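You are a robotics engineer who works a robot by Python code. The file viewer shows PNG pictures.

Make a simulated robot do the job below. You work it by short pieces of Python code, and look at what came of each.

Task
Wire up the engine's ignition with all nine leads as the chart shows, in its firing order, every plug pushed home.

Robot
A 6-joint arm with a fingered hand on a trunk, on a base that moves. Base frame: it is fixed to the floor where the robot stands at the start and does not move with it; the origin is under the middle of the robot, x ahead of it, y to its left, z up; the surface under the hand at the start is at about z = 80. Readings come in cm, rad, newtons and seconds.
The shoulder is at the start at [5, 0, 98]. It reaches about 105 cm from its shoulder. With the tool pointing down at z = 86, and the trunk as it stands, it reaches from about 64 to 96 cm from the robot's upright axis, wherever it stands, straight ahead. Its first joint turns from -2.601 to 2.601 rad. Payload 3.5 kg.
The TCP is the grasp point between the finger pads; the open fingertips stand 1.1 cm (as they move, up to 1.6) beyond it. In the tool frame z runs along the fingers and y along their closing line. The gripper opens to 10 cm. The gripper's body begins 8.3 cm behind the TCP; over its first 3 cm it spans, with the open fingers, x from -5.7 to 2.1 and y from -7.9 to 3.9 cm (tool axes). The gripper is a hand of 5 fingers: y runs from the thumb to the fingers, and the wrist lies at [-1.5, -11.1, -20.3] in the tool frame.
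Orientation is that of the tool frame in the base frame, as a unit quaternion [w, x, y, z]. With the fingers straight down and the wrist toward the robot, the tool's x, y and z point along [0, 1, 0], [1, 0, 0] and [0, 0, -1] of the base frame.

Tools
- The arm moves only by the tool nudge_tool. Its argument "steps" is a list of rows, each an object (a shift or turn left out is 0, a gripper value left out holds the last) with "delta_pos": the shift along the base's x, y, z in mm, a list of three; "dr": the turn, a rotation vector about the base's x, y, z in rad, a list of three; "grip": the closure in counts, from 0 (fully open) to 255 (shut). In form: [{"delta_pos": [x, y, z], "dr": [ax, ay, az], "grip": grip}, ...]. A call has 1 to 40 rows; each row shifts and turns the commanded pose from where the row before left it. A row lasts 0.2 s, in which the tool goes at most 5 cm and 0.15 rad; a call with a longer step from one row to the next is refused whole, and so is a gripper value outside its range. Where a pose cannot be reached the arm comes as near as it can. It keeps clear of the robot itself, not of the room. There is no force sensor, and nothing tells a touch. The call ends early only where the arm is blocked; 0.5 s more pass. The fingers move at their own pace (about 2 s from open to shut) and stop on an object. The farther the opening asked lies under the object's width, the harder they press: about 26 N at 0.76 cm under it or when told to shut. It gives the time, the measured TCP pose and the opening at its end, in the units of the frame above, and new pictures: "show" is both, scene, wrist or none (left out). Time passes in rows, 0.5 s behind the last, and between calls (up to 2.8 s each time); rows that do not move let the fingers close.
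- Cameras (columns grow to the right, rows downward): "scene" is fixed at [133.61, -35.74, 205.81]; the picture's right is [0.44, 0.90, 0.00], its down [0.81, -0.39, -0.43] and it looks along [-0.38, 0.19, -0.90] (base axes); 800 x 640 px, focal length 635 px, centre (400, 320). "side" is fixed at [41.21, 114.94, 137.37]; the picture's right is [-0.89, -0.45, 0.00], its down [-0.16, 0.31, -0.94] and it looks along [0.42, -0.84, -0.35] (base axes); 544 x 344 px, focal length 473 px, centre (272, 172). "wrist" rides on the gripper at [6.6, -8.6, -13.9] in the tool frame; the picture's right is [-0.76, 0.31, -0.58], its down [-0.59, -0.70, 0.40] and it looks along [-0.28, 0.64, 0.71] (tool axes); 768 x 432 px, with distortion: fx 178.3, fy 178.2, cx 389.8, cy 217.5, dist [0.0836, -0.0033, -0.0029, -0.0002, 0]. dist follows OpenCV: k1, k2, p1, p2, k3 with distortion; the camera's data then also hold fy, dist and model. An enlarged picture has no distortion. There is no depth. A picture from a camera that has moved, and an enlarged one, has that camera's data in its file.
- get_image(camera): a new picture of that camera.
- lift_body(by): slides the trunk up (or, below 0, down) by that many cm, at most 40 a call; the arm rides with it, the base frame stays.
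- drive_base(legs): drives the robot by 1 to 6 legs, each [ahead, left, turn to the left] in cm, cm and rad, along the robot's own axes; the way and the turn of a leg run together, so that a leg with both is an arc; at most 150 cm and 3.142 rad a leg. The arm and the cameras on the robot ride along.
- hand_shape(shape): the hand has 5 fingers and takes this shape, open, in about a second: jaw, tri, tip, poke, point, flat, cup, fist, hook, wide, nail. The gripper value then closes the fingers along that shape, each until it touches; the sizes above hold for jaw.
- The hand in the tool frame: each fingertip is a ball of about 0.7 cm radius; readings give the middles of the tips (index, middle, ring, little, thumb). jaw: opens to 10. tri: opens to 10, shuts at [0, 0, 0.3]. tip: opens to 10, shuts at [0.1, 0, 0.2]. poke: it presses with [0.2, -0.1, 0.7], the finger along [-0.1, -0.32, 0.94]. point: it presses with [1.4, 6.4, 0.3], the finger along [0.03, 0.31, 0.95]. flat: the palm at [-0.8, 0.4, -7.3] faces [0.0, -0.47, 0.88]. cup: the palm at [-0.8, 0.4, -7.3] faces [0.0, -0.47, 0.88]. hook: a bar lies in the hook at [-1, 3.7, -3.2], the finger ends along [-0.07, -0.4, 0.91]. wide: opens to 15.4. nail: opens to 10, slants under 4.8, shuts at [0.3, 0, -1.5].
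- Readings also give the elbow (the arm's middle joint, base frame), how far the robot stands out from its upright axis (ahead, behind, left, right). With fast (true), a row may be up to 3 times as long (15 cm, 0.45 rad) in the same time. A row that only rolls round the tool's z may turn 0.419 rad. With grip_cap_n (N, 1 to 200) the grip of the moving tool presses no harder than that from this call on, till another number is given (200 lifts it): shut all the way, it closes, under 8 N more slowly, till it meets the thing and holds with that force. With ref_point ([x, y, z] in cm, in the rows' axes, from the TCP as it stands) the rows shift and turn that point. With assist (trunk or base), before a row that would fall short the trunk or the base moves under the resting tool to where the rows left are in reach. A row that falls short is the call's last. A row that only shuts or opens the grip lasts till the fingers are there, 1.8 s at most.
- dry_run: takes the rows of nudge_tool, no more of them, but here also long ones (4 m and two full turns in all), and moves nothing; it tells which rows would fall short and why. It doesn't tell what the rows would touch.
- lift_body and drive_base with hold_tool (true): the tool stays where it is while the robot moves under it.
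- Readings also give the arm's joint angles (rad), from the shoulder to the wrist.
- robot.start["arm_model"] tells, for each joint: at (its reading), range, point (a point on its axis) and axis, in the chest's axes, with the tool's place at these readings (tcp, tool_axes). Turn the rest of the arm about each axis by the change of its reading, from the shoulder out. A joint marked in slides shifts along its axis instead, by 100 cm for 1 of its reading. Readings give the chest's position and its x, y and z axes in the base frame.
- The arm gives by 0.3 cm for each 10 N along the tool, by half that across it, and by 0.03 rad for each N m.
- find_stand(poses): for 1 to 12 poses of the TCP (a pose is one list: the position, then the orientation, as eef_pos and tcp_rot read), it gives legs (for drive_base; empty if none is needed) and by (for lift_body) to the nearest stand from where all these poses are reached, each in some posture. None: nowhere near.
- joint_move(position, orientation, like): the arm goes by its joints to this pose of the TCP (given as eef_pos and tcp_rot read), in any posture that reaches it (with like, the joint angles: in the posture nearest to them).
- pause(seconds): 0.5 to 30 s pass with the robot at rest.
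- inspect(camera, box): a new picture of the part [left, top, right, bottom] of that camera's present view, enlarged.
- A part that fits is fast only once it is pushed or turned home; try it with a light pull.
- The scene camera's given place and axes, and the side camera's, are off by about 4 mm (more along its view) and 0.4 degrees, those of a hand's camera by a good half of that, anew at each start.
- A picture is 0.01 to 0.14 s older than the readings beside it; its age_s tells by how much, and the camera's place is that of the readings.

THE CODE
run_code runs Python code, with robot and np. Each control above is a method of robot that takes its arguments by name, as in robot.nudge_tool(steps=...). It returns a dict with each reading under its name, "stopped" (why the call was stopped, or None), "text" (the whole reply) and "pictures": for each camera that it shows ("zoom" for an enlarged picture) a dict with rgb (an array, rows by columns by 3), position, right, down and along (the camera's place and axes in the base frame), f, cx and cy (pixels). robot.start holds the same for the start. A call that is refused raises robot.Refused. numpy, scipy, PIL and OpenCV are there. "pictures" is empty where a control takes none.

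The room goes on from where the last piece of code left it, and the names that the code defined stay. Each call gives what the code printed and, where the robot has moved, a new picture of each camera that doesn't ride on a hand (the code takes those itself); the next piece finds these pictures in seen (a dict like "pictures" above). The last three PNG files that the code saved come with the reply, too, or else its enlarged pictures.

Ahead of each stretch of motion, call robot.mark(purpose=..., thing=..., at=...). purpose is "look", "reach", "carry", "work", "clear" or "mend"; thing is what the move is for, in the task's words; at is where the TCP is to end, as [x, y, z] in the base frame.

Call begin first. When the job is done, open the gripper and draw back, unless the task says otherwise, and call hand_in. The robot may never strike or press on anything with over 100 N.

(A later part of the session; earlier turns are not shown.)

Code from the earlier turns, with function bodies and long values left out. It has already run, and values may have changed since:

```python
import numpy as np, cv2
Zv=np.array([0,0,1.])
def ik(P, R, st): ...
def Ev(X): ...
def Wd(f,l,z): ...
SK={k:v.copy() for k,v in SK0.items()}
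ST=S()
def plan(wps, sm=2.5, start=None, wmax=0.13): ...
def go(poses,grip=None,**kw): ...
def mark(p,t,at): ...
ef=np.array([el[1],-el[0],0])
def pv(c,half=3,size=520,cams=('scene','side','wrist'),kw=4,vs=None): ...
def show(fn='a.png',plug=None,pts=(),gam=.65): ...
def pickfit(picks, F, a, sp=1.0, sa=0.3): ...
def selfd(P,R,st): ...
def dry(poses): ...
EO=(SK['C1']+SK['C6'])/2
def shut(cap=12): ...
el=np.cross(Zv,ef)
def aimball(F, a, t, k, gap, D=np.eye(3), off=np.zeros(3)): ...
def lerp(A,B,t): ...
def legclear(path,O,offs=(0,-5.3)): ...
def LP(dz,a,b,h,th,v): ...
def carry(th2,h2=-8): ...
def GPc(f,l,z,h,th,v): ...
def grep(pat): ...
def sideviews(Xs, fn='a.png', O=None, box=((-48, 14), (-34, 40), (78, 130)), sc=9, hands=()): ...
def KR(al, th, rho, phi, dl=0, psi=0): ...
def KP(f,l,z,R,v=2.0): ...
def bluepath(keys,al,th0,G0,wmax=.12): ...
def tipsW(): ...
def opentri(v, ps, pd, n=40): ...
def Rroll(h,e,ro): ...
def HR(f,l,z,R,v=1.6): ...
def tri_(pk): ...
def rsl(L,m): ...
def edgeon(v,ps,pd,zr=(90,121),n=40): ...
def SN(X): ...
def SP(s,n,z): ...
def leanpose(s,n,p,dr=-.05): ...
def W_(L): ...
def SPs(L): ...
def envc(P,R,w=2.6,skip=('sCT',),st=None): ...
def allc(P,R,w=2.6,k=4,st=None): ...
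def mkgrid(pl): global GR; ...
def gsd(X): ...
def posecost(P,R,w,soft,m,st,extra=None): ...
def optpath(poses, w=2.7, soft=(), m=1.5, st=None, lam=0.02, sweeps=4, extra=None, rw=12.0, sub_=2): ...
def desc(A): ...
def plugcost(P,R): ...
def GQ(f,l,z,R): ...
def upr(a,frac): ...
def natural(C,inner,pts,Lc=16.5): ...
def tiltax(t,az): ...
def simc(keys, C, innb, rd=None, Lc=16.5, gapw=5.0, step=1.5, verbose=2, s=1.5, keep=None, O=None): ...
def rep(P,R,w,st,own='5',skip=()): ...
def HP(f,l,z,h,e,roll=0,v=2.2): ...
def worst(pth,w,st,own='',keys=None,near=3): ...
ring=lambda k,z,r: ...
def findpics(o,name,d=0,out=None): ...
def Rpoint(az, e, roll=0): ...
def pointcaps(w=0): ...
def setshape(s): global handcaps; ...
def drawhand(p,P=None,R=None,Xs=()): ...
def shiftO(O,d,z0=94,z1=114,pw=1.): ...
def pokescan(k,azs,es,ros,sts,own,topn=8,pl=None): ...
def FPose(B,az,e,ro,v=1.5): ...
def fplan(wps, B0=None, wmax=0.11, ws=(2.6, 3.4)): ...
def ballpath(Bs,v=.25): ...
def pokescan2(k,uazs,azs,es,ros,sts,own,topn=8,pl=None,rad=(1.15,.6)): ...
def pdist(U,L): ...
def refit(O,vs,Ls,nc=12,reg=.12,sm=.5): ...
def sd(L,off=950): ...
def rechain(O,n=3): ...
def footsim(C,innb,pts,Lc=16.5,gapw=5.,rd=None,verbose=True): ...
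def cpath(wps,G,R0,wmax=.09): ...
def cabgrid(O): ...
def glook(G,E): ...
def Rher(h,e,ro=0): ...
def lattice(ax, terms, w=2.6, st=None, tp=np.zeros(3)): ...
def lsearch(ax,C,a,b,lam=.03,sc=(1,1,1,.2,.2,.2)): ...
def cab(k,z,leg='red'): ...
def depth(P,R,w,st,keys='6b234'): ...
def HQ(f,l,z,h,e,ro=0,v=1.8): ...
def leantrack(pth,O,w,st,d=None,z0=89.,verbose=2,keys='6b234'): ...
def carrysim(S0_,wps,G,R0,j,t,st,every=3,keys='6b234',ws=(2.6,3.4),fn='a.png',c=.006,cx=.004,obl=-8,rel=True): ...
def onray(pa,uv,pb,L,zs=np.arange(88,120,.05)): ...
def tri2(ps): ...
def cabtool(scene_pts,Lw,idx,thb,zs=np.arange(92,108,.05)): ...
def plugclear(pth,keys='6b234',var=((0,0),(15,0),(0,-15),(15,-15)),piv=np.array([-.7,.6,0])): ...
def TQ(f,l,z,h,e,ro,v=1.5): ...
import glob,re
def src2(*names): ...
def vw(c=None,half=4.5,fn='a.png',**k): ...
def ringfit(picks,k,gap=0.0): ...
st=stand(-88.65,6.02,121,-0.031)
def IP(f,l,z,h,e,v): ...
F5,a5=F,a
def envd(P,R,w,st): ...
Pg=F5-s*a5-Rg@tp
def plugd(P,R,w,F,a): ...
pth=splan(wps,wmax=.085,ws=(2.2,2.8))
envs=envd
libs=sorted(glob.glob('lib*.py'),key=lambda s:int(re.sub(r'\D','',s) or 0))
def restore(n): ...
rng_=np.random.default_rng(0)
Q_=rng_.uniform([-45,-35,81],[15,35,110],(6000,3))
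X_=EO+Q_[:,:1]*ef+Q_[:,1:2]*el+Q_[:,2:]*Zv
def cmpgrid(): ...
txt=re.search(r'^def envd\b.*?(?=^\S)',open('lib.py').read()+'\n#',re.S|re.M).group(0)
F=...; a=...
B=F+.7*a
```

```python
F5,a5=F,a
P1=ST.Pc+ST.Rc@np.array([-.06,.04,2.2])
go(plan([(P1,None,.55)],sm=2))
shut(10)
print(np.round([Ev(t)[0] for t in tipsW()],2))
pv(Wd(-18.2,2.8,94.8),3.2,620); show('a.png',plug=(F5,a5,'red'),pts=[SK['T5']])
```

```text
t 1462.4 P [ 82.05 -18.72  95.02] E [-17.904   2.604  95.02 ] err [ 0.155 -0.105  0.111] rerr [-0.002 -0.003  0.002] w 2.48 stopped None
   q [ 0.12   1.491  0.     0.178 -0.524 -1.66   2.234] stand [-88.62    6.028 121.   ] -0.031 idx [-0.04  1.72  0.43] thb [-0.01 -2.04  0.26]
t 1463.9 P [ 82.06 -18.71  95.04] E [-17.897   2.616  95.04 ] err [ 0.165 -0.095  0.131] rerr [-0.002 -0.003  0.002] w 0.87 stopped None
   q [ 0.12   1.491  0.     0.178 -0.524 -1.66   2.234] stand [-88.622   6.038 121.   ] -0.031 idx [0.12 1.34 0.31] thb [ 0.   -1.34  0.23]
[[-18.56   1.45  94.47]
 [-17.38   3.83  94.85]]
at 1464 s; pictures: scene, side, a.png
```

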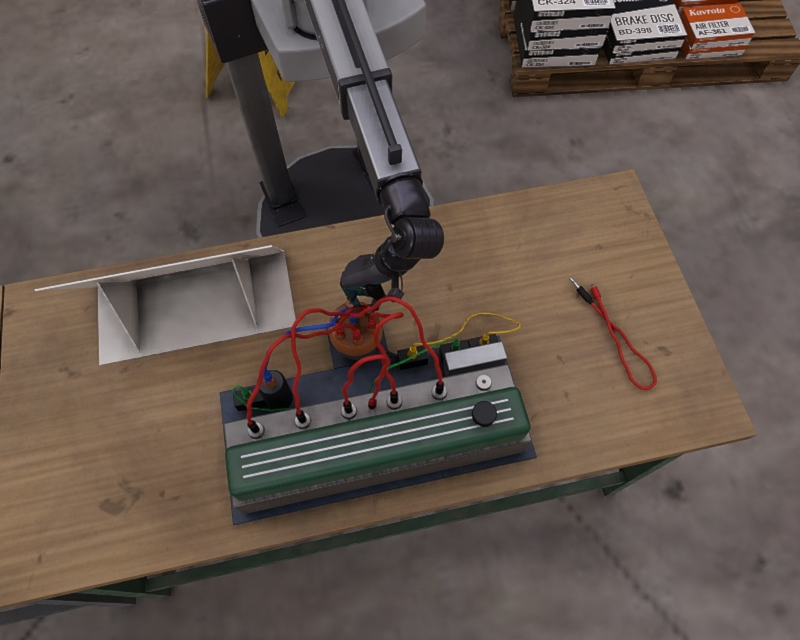

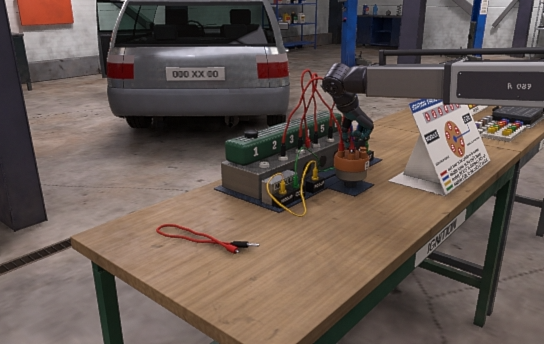

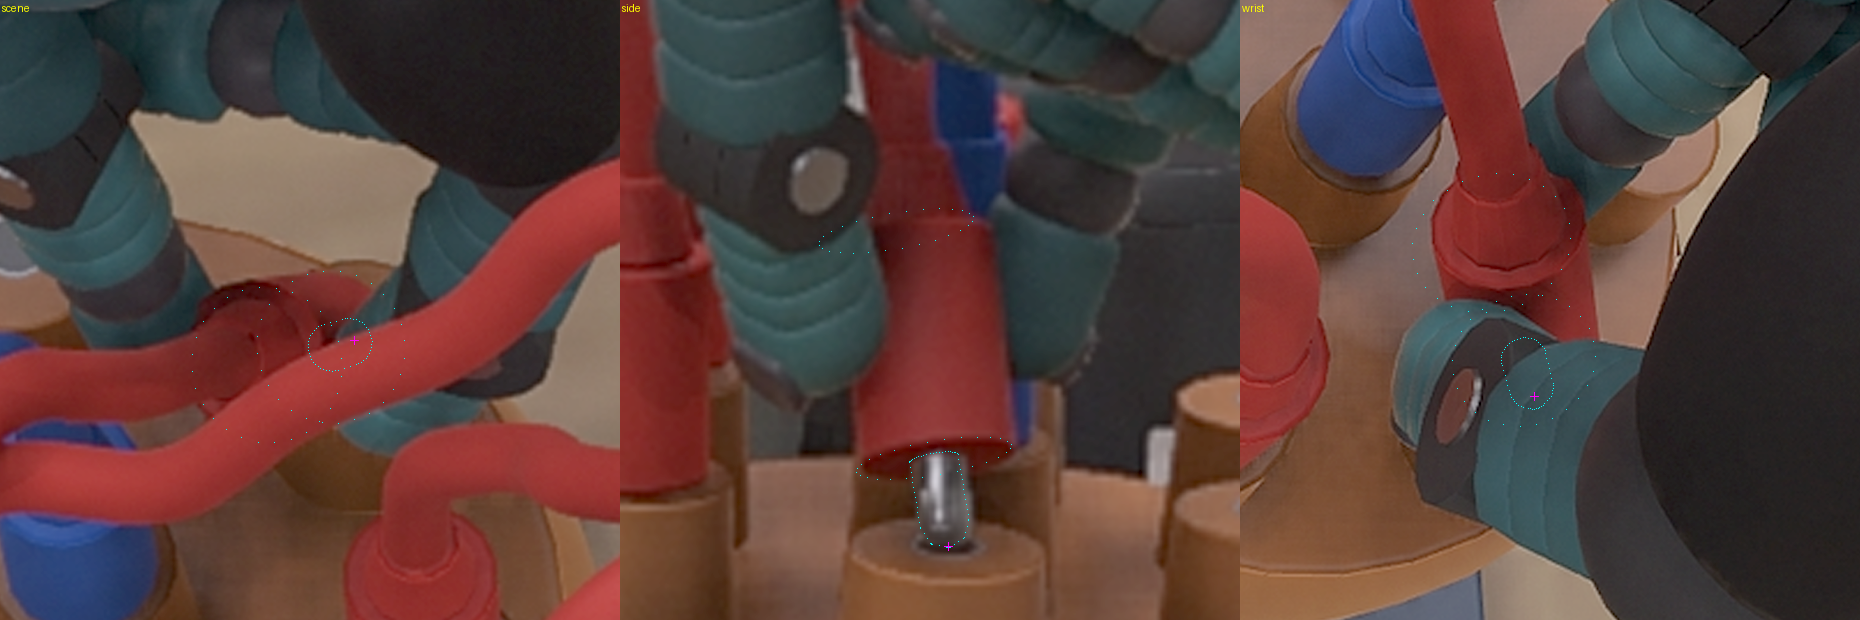

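```python
F,a=pickfit([(-2.35,268,353),(-2.35,912,235),(0,936,460),(.7,947,523),(-2.35,1508,232),(-3.3,240,367),(-3.3,1498,180)],F5,a5); B=F+.7*a
print(np.round(Ev(B)-Ev(SK['T5']),2),'tilt %.0f az %.0f'%(np.degrees(np.arccos(-a[2])),np.degrees(np.arctan2(-a@el,-a@ef))))
Pe,Re=aimball(F,a,'red','T5',0.1,upr(a,1.0))
Bt=ST.Rc.T@(B-ST.Pc); Be=Pe+Re@Bt
n=10; pth=[]
for i in range(1,n+1):
    u=.5-.5*np.cos(np.pi*i/n); R=upr(a,u)@ST.Rc; pth.append((B+(Be-B)*min(1,2*u)-R@Bt,R))
print(ik(Pe,Re,st)[0].round(2),envs(Pe,Re,1.6,st),worst(pth,1.6,st,keys='6b23'),min(selfd(P,R,ST.st) for P,R in pth))
assert dry(pth)
mark('work','red plug of lead 5: stand it upright over tower 5',Pe)
go(pth,grip=255,grip_cap_n=22)
pv(SK['T5']+Zv*1.6,2.8,620); show('a.png',plug=(ST.Pc+ST.Rc@ST.Ft,ST.Rc@ST.at,'red'),pts=[SK['T5']])
```

```text
resid [0.07, 0.03, 0.04, 0.01, 0.08, 0.11, 0.07]
[[ 0.08 -0.07  0.22]] tilt 32 az -39
[-0.02  1.37  0.    0.11 -0.94 -1.43  2.7 ] 1.7 idx {'6': (4.9, 'idx', 0), 'b': (1.1, 'idx', 0), '2': (1.5, 'cam', 0), '3': (1.3, 'thb', 0)} 6.157907376143794
t 1466.3 P [ 81.22 -17.57  95.22] E [-18.981   3.528  95.22 ] err [ 0.165 -0.073  0.033] rerr [ 0.003 -0.001  0.005] w 0.87 stopped None
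   q [-0.017  1.372  0.     0.11  -0.935 -1.421  2.695] stand [-88.644   6.043 121.   ] -0.031 idx [0.12 1.34 0.31] thb [ 0.16 -1.16  0.31]
at 1468 s; pictures: scene, side, a.png
```

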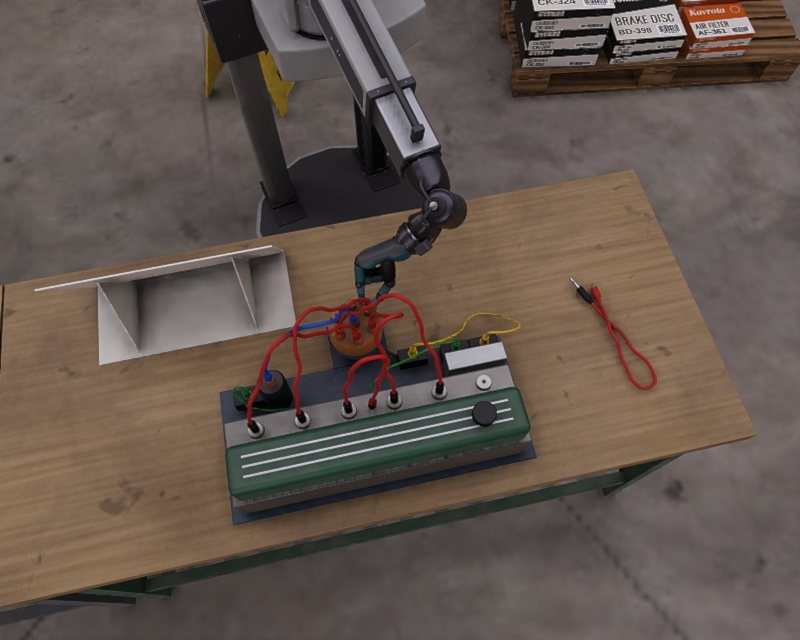

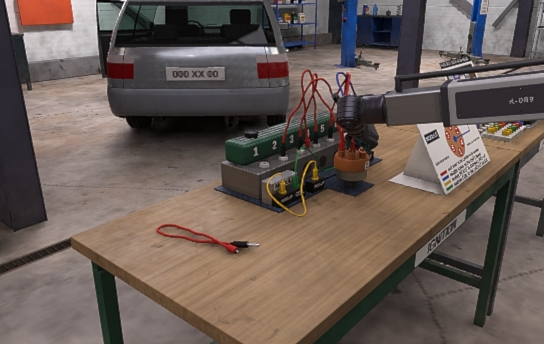

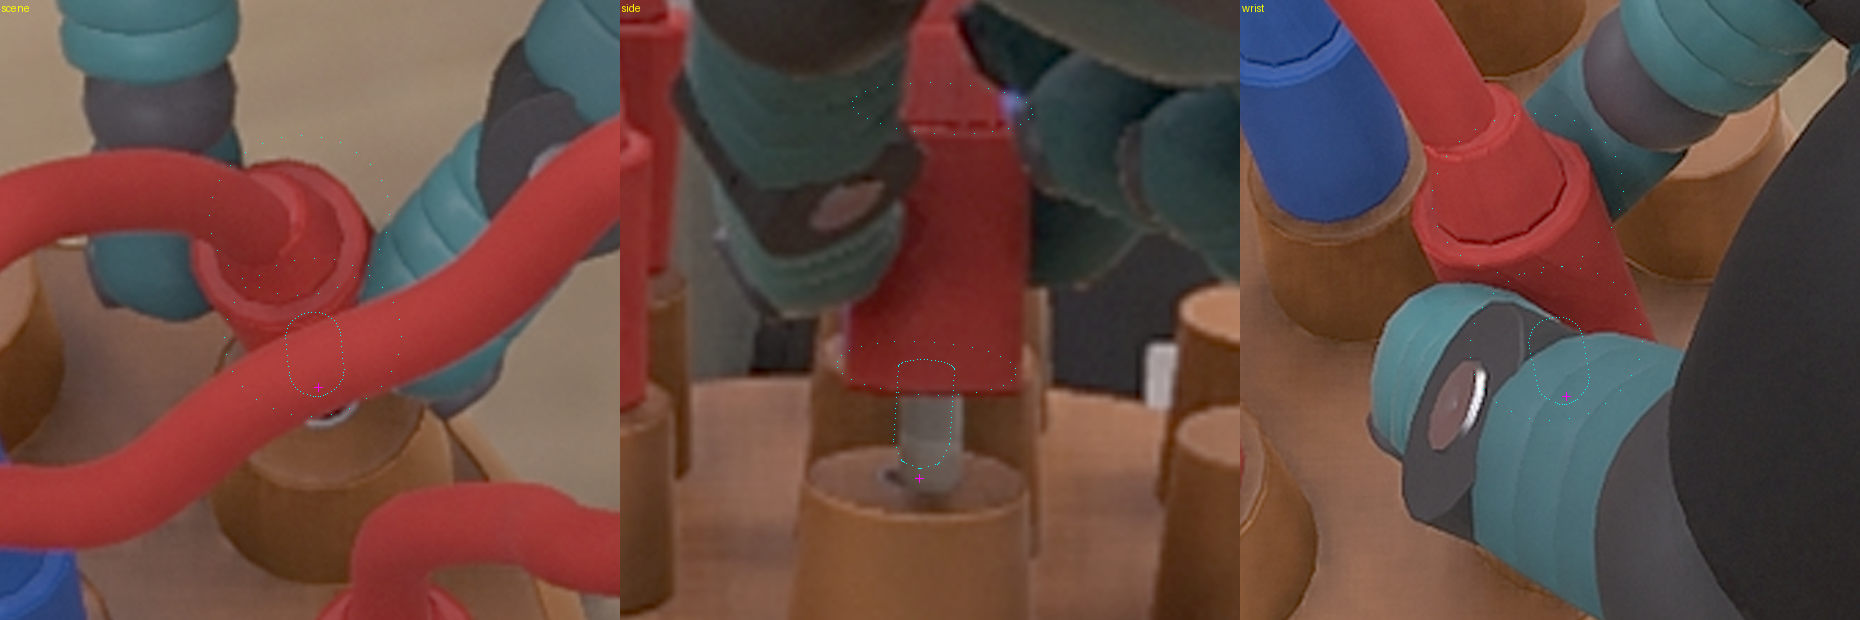

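```python
F,a=pickfit([(-2.35,280,244),(-2.35,946,116),(0,935,378),(.7,932,468),(-2.35,1505,203),(-3.3,1470,128),(-3.3,255,218)],ST.Pc+ST.Rc@ST.Ft,ST.Rc@ST.at); B=F+.7*a
print(np.round(Ev(B)-Ev(SK['T5']),2),'tilt %.0f az %.0f'%(np.degrees(np.arccos(-a[2])),np.degrees(np.arctan2(-a@el,-a@ef))))
show('a.png',plug=(F,a,'red'),pts=[SK['T5']])
for fr in (1,1.3):
    Pe,Re=aimball(F,a,'red','T5',0.05,upr(a,fr)); print(ik(Pe,Re,st)[0].round(2),envs(Pe,Re,1.6,st),selfd(Pe,Re,ST.st))
```

```text
resid [0.04, 0.11, 0.06, 0.05, 0.1, 0.12, 0.07]
[[-0.38  0.41  0.32]] tilt 15 az -48
[-0.07  1.28  0.    0.11 -1.19 -1.41  2.94] 1.6 thb 5.701908821994274
[-0.08  1.25  0.    0.11 -1.27 -1.42  3.01] 1.6 thb 5.534035733174135
at 1468 s; pictures: a.png
```

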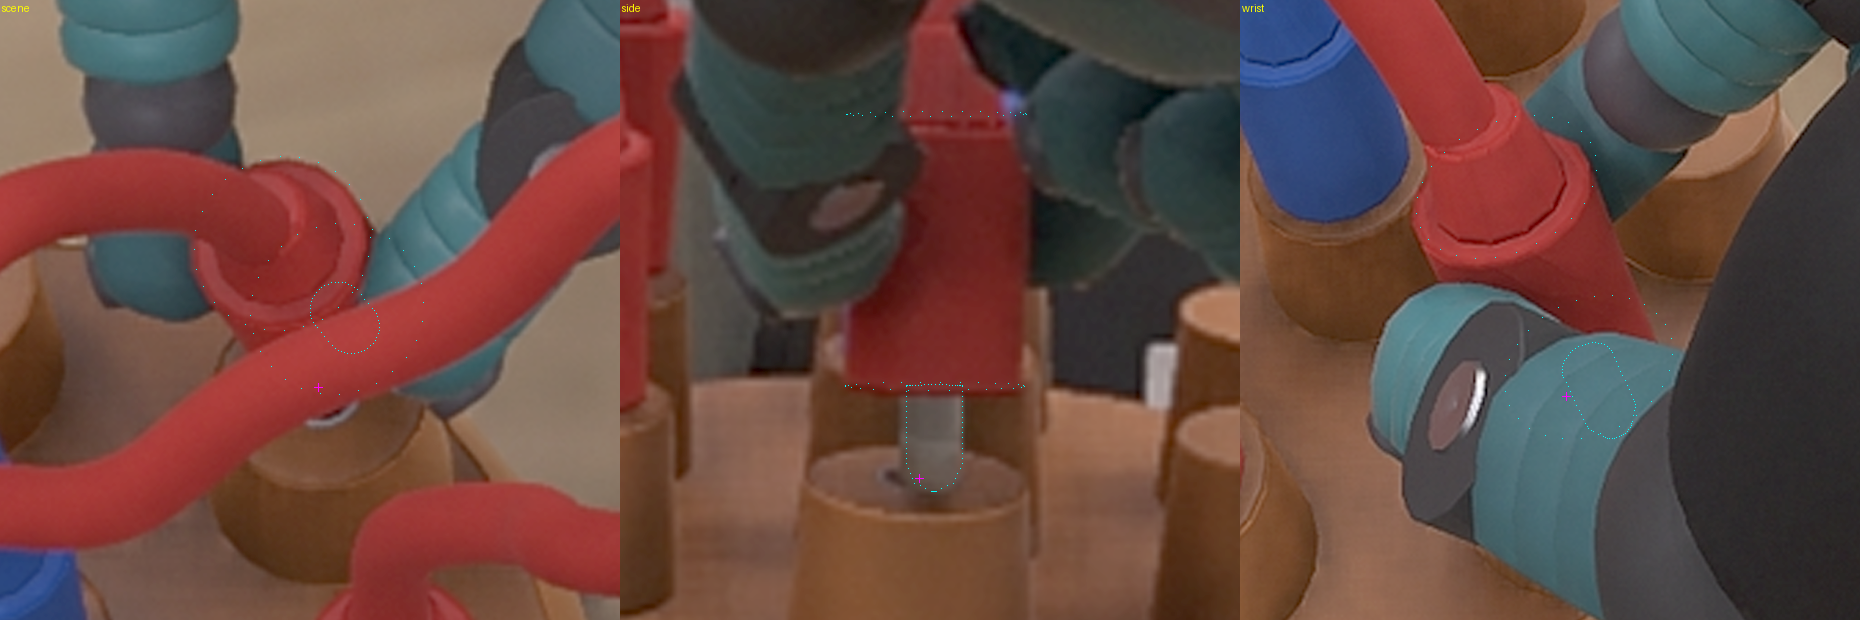

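```python
Bm_=SK['T5']+ef*-.40+el*.33+Zv*.3; F=Bm_-.7*a
Pe,Re=aimball(F,a,'red','T5',0.08,upr(a,.5))
pth=plan([(Pe,Re,.25),(Pe-Zv*.35,None,.2)],sm=1,wmax=.05)
mark('work','red plug of lead 5 into tower 5',Pe-Zv*1.1)
go(pth,grip=255,grip_cap_n=200)
pv(SK['T5']+Zv*1.6,2.8,620); show('a.png',plug=(ST.Pc+ST.Rc@ST.Ft,ST.Rc@ST.at,'red'),pts=[SK['T5']])
```

```text
t 1469.2 P [ 81.2  -17.73  95.06] E [-18.963   3.367  95.06 ] err [-0.014 -0.096  0.197] rerr [ 0.001 -0.005  0.005] w 0.76 stopped None
   q [-0.042  1.326  0.     0.11  -1.065 -1.4    2.815] stand [-88.676   6.046 121.01 ] -0.031 idx [0.23 1.33 0.26] thb [-0.1  -0.98  0.16]
at 1469 s; pictures: scene, side, a.png
```

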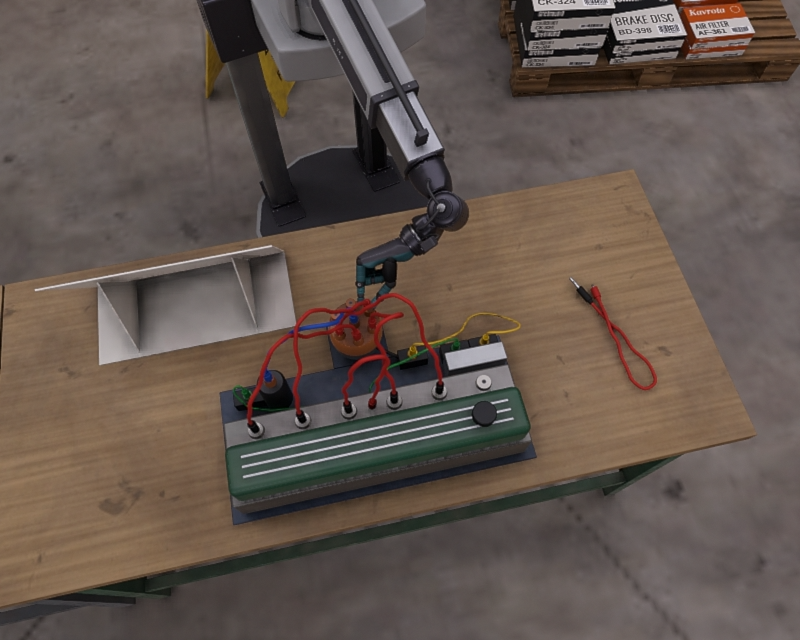

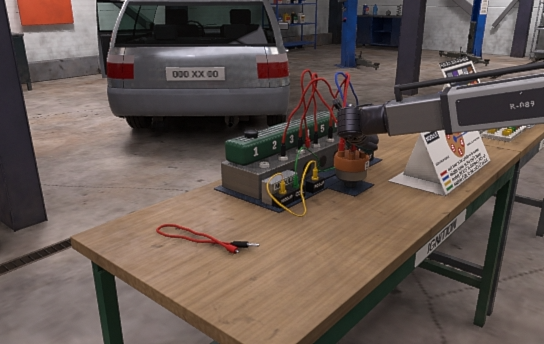

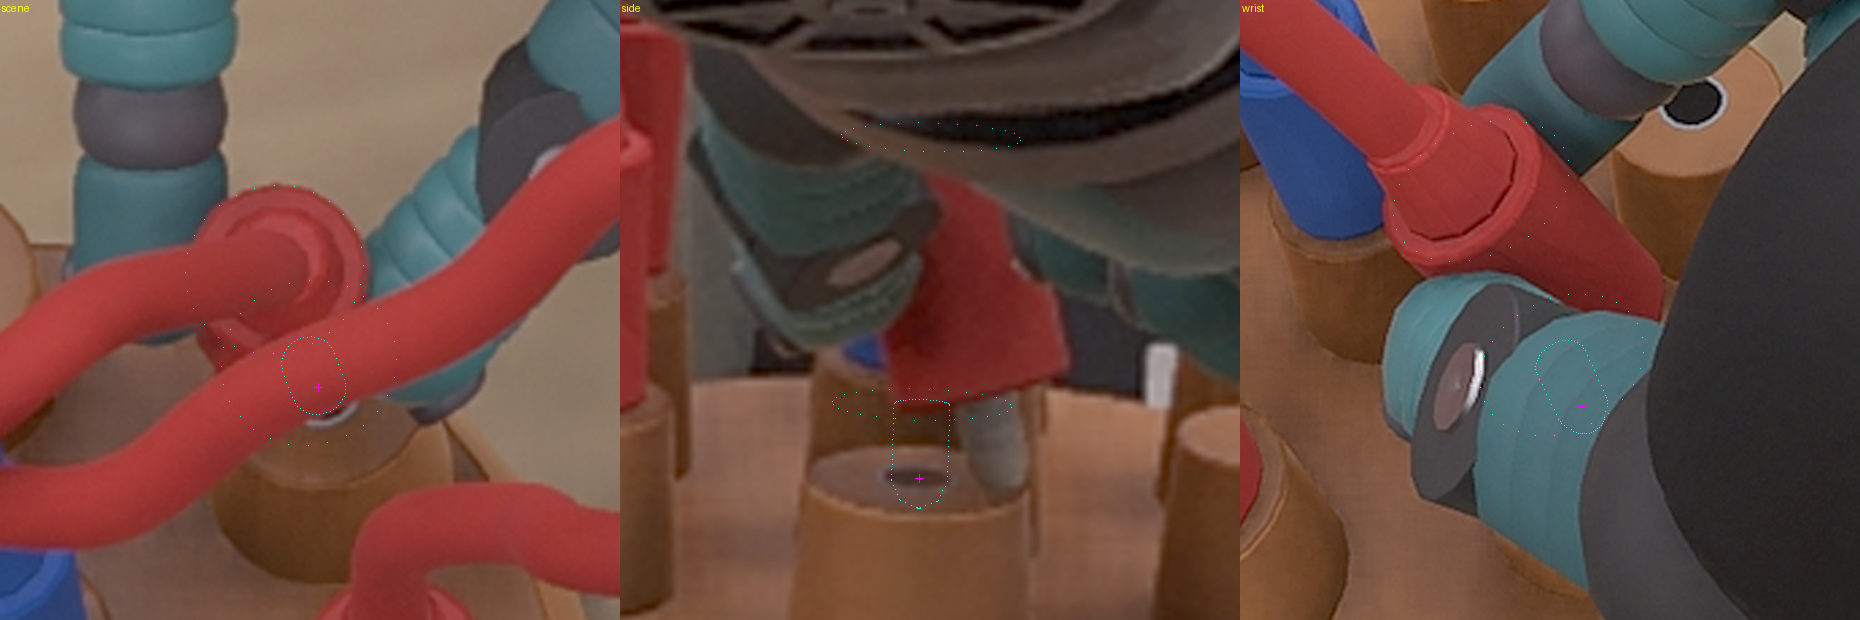

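```python
F,a=pickfit([(-2.35,280,280),(0,979,392),(.7,998,463),(-2.35,1460,185),(-3.3,1408,133),(-3.3,268,275),(None,950,280)],ST.Pc+ST.Rc@ST.Ft,ST.Rc@ST.at); B=F+.7*a
print(np.round(Ev(B)-Ev(SK['T5']),2),'tilt %.0f az %.0f'%(np.degrees(np.arccos(-a[2])),np.degrees(np.arctan2(-a@el,-a@ef))),(ST.Rc.T@a).round(2),(ST.Rc.T@(F-1.4*a-ST.Pc)).round(2))
show('a.png',plug=(F,a,'red'),pts=[SK['T5']])
for fr in (0,.5,1):
    Pe,Re=aimball(F,a,'red','T5',0.05,upr(a,fr)); print(ik(Pe,Re,st)[0].round(2),envs(Pe,Re,1.6,st),selfd(Pe,Re,ST.st))
print(np.degrees(np.arcsin(-ST.Rc[2,2])))
```

```text
resid [0.05, 0.03, 0.02, 0.08, 0.05, 0.03, 0.03]
[[-0.71 -0.13  0.24]] tilt 22 az -10 [-0.93  0.08  0.35] [0.08 0.32 0.37]
[-0.04  1.33  0.    0.12 -1.06 -1.41  2.81] 1.1 thb 5.954140220109594
[-0.06  1.28  0.    0.1  -1.18 -1.35  3.03] 1.4 idx 5.549942261821351
[-0.08  1.22  0.    0.09 -1.31 -1.31 -3.01] 1.6 idx 5.043398092361909
41.13765439121859
at 1469 s; pictures: a.png
```

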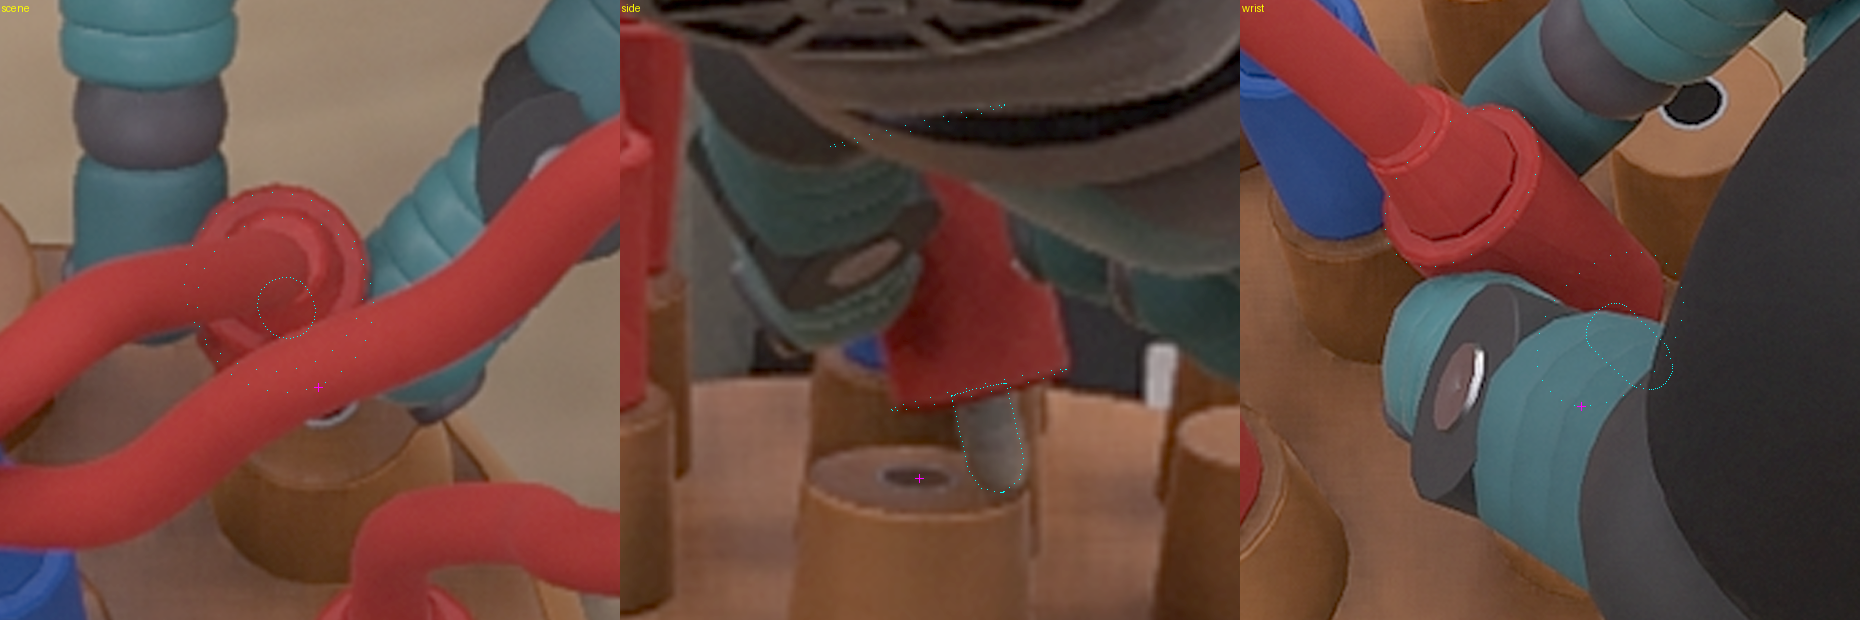

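```python
ST.Ft=ST.Rc.T@(F-Zv*.15-ST.Pc); ST.at=ST.Rc.T@a
P1=ST.Pc+Zv*.4; P2=P1+ef*.71+el*.13
mark('mend','red plug of lead 5: pin back over the hole of tower 5',P2)
go(plan([(P1,None,.25),(P2,None,.3)],sm=1))
pv(SK['T5']+Zv*1.6,2.8,620); show('a.png',plug=(ST.Pc+ST.Rc@ST.Ft,ST.Rc@ST.at,'red'),pts=[SK['T5']])
```

```text
t 1470.9 P [ 82.12 -17.78  95.27] E [-18.056   3.534  95.27 ] err [ 0.185 -0.106  0.007] rerr [ 0.002 -0.003  0.004] w 0.75 stopped None
   q [-0.04   1.335  0.     0.117 -1.061 -1.403  2.808] stand [-88.646   6.053 121.   ] -0.031 idx [0.23 1.33 0.26] thb [-0.14 -1.11  0.39]
at 1471 s; pictures: scene, side, a.png
```

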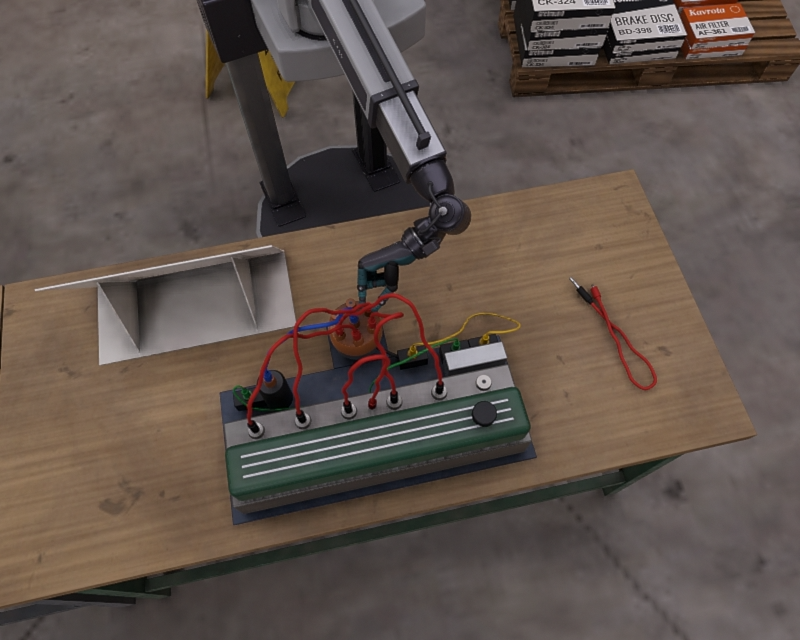

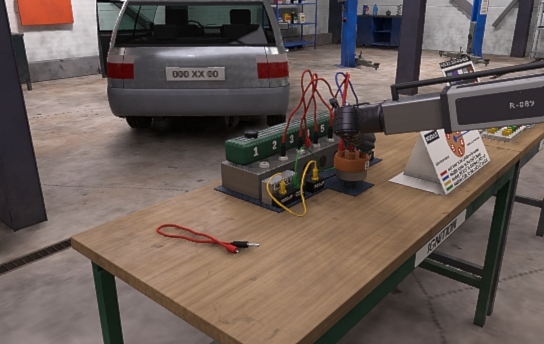

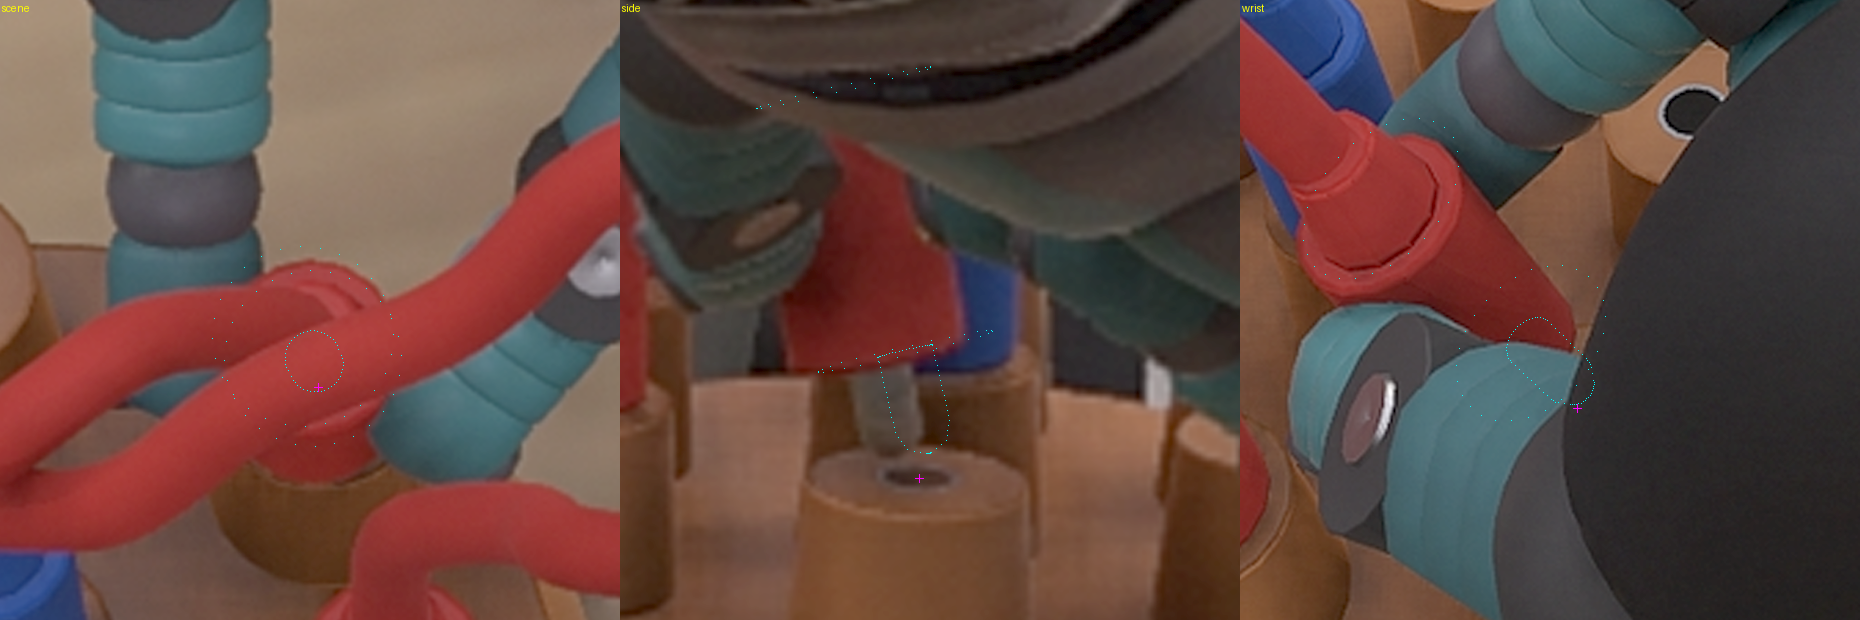

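```python
F,a=pickfit([(-2.35,312,345),(0,322,398),(0,877,362),(.7,893,431),(-2.35,1378,215),(-3.3,1332,152),(None,850,250)],ST.Pc+ST.Rc@ST.Ft,ST.Rc@ST.at); B=F+.7*a
print(np.round(Ev(B)-Ev(SK['T5']),2),'tilt %.0f az %.0f'%(np.degrees(np.arccos(-a[2])),np.degrees(np.arctan2(-a@el,-a@ef))),(ST.Rc.T@a).round(2),(ST.Rc.T@(F-1.4*a-ST.Pc)).round(2))
show('a.png',plug=(F,a,'red'),pts=[SK['T5']])
```

```text
resid [0.02, 0.04, 0.03, 0.06, 0.03, 0.04, 0.07]
[[ 0.38 -0.05  0.31]] tilt 15 az -5 [-0.89  0.06  0.45] [-0.02  0.2   0.63]
at 1471 s; pictures: a.png
```

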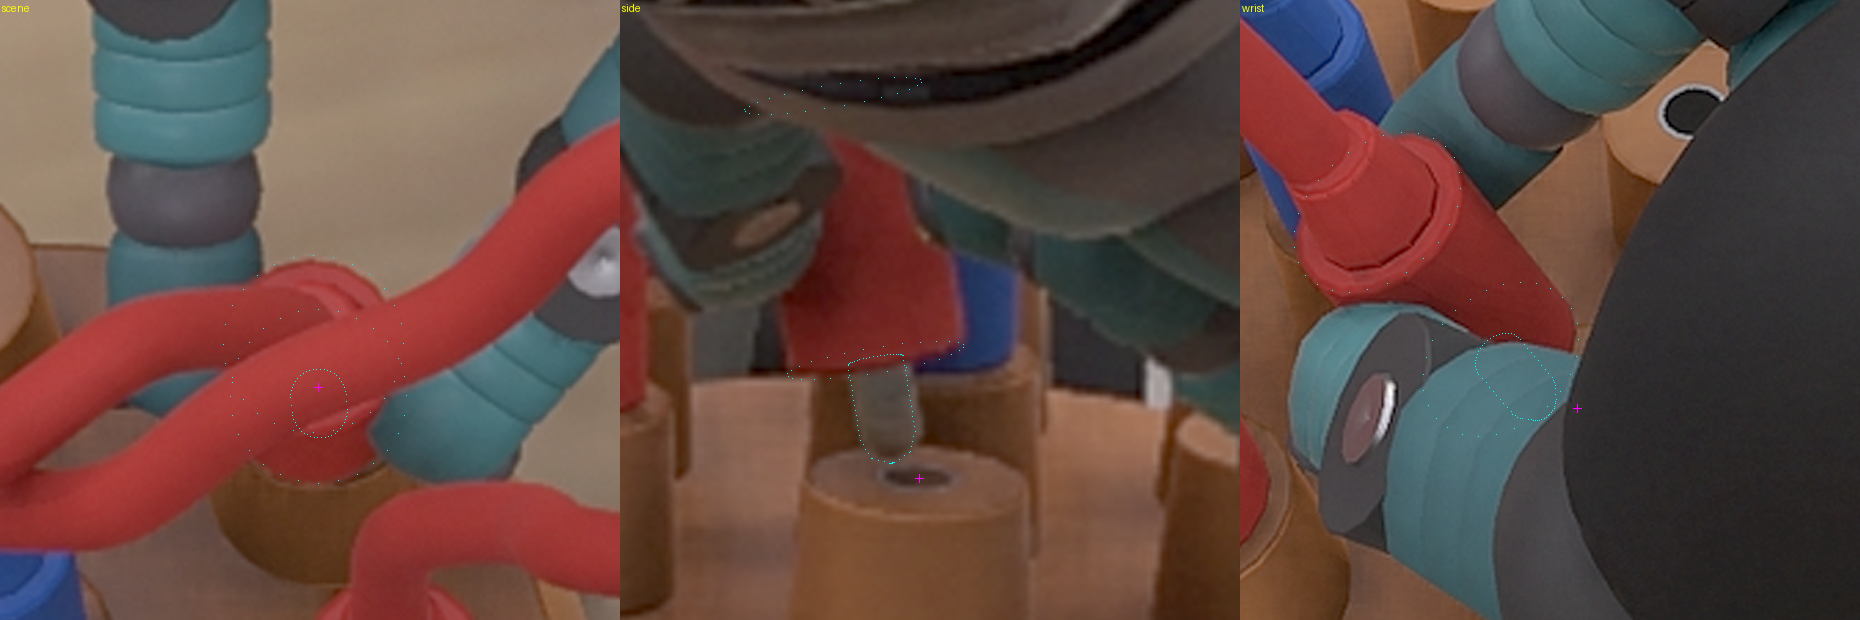

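```python
ST.Ft=ST.Rc.T@(F-ST.Pc); ST.at=ST.Rc.T@a
P1=ST.Pc-ef*.32+el*.03
go(plan([(P1,None,.2),(P1-Zv*.17,None,.15)],sm=1))
pv(SK['T5']+Zv*1.6,2.8,620); show('a.png',plug=(ST.Pc+ST.Rc@ST.Ft,ST.Rc@ST.at,'red'),pts=[SK['T5']])
```

```text
t 1472.0 P [ 81.71 -17.92  95.19] E [-18.422   3.302  95.19 ] err [ 0.079 -0.35   0.097] rerr [ 0.    -0.003  0.004] w 0.76 stopped None
   q [-0.04   1.33   0.     0.113 -1.063 -1.401  2.812] stand [-88.646   6.053 121.   ] -0.031 idx [0.06 1.29 0.36] thb [ 0.38 -1.05  0.35]
at 1472 s; pictures: scene, side, a.png
```

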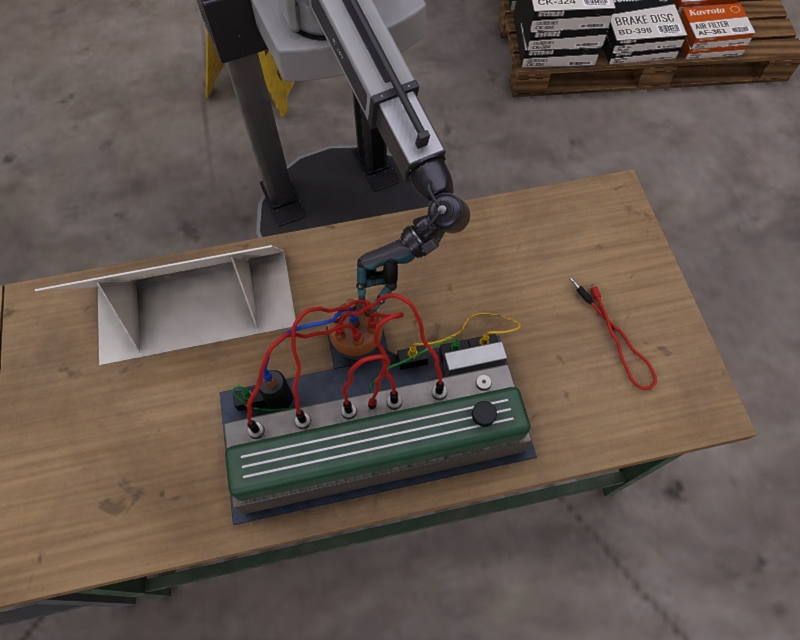

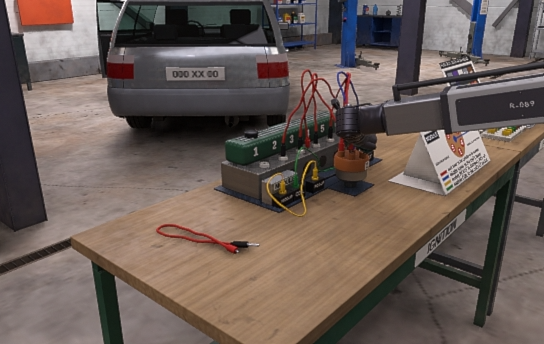

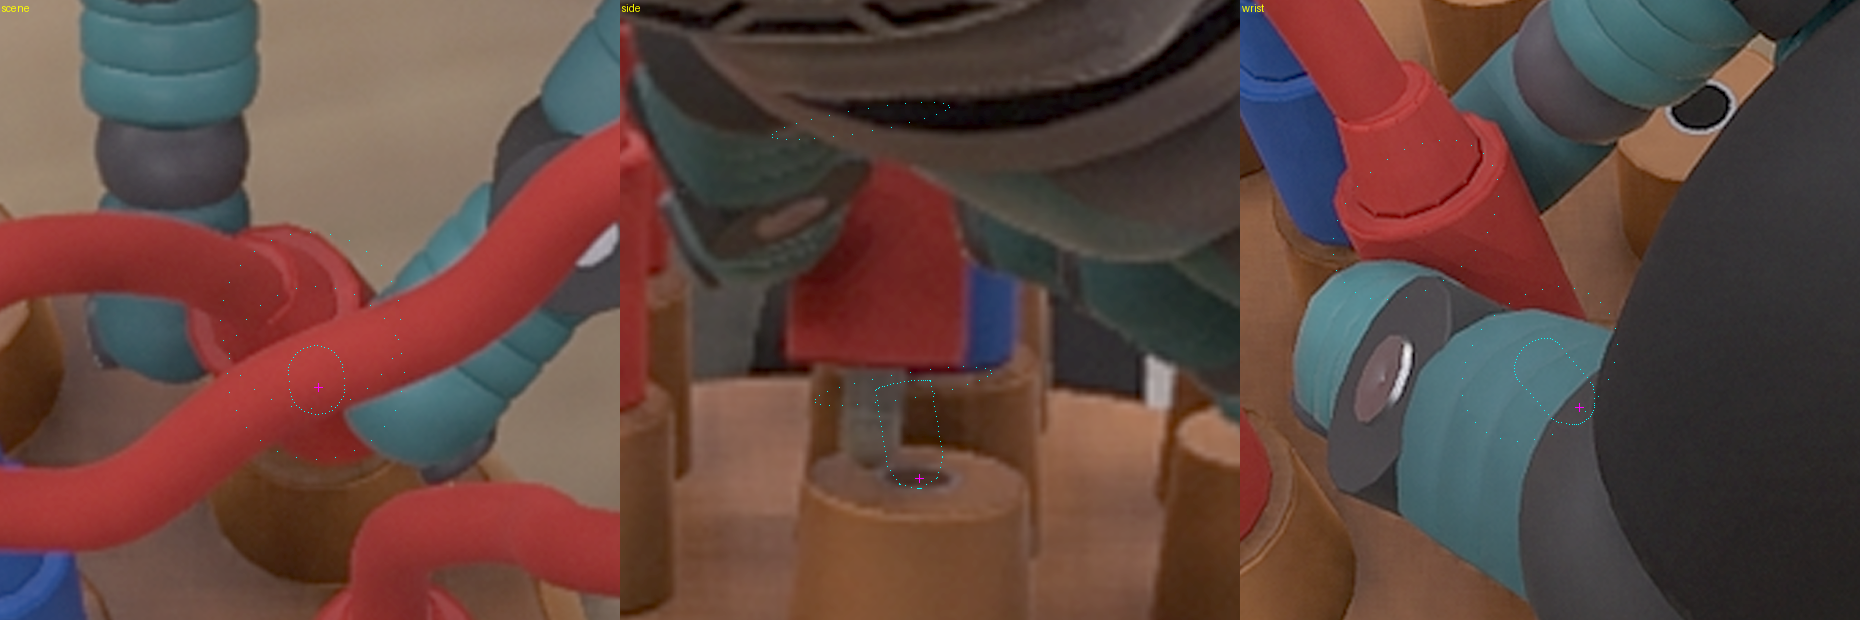

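```python
go(plan([(ST.Pc+Zv*.2-ef*.3,None,.15)],sm=1),grip=255,grip_cap_n=14)
pv(SK['T5']+Zv*1.6,2.8,620); show('a.png',plug=(ST.Pc+ST.Rc@ST.Ft,ST.Rc@ST.at,'red'),pts=[SK['T5']])
```

```text
t 1473.4 P [ 81.42 -17.67  95.32] E [-18.763   3.477  95.32 ] err [ 0.081 -0.17   0.027] rerr [ 0.002 -0.003  0.004] w 0.81 stopped None
   q [-0.042  1.333  0.     0.11  -1.061 -1.405  2.812] stand [-88.646   6.053 121.   ] -0.031 idx [0.27 1.33 0.32] thb [-0.09 -1.12  0.3 ]
at 1474 s; pictures: scene, side, a.png
```

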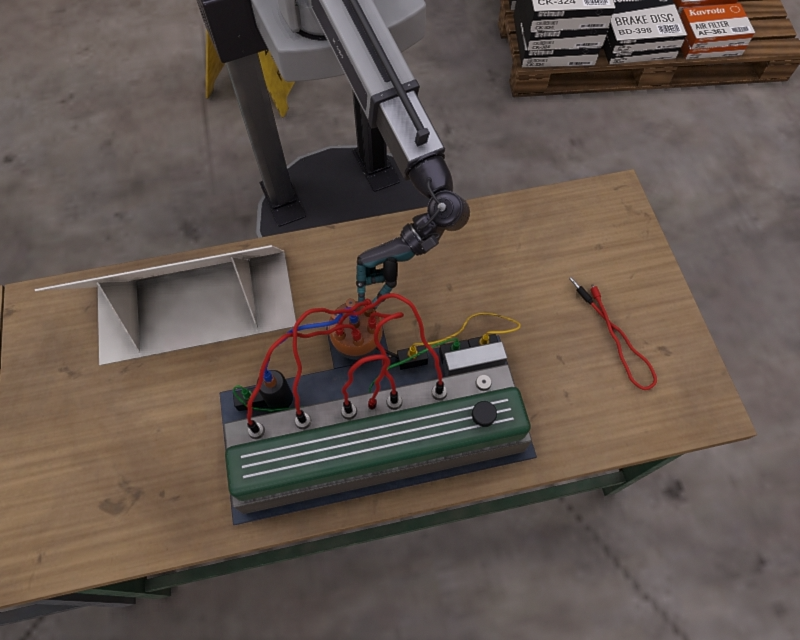

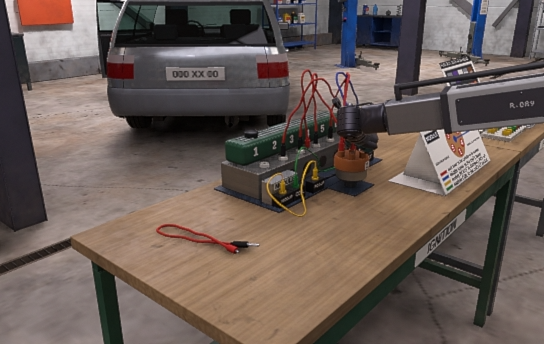

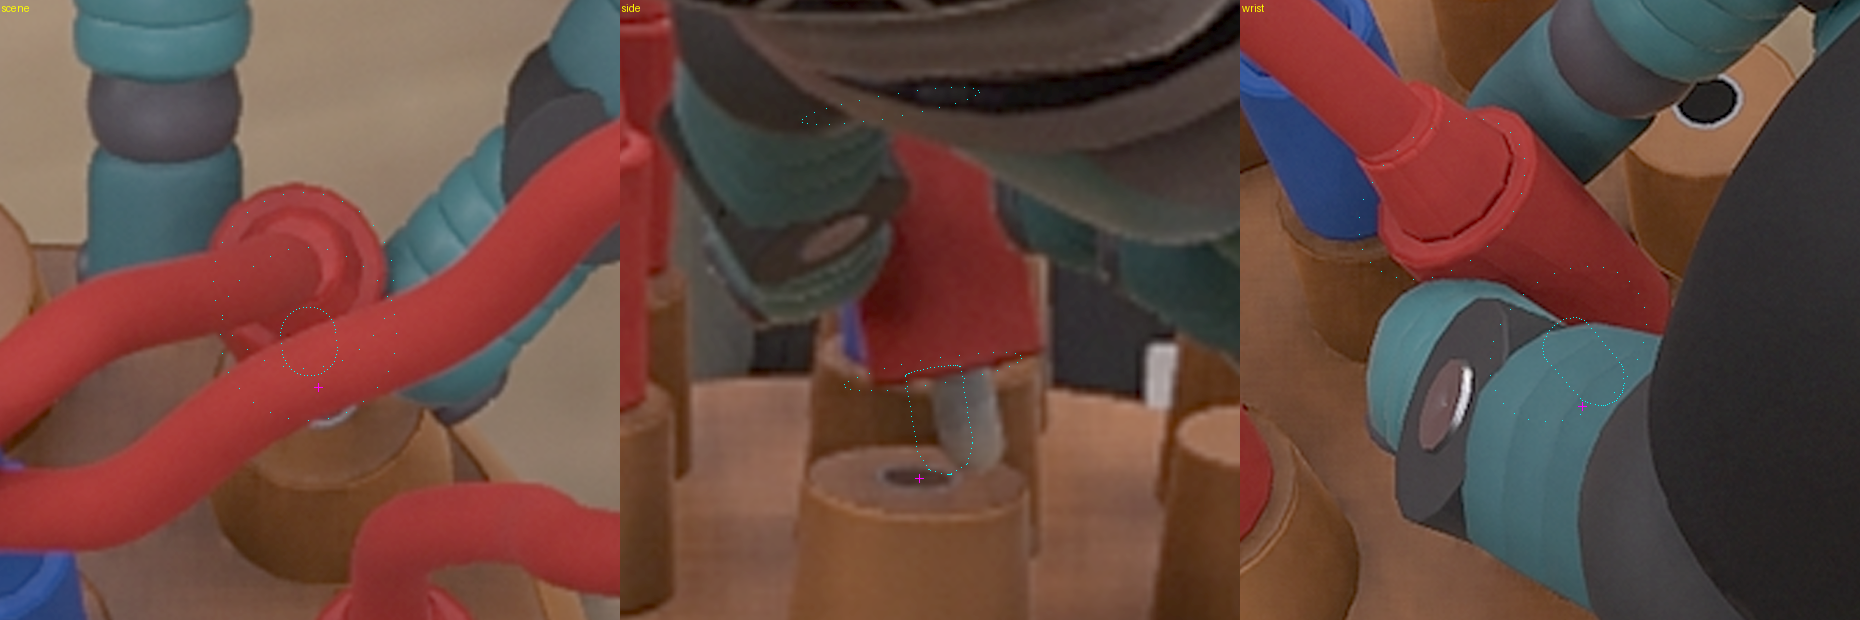

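```python
F,a=pickfit([(-2.35,298,272),(-3.3,287,272),(0,955,371),(.7,973,447),(-2.35,1457,183),(-3.3,1402,128),(None,932,260)],ST.Pc+ST.Rc@ST.Ft,ST.Rc@ST.at); B=F+.7*a
print(np.round(Ev(B)-Ev(SK['T5']),2),'tilt %.0f az %.0f'%(np.degrees(np.arccos(-a[2])),np.degrees(np.arctan2(-a@el,-a@ef))),(ST.Rc.T@a).round(2),(ST.Rc.T@(F-1.4*a-ST.Pc)).round(2))
show('a.png',plug=(F,a,'red'),pts=[SK['T5']])
```

```text
resid [0.04, 0.08, 0.01, 0.01, 0.08, 0.07, 0.02]
[[-0.62  0.17  0.46]] tilt 22 az -17 [-0.94  0.03  0.34] [-0.11  0.28  0.47]
at 1474 s; pictures: a.png
```

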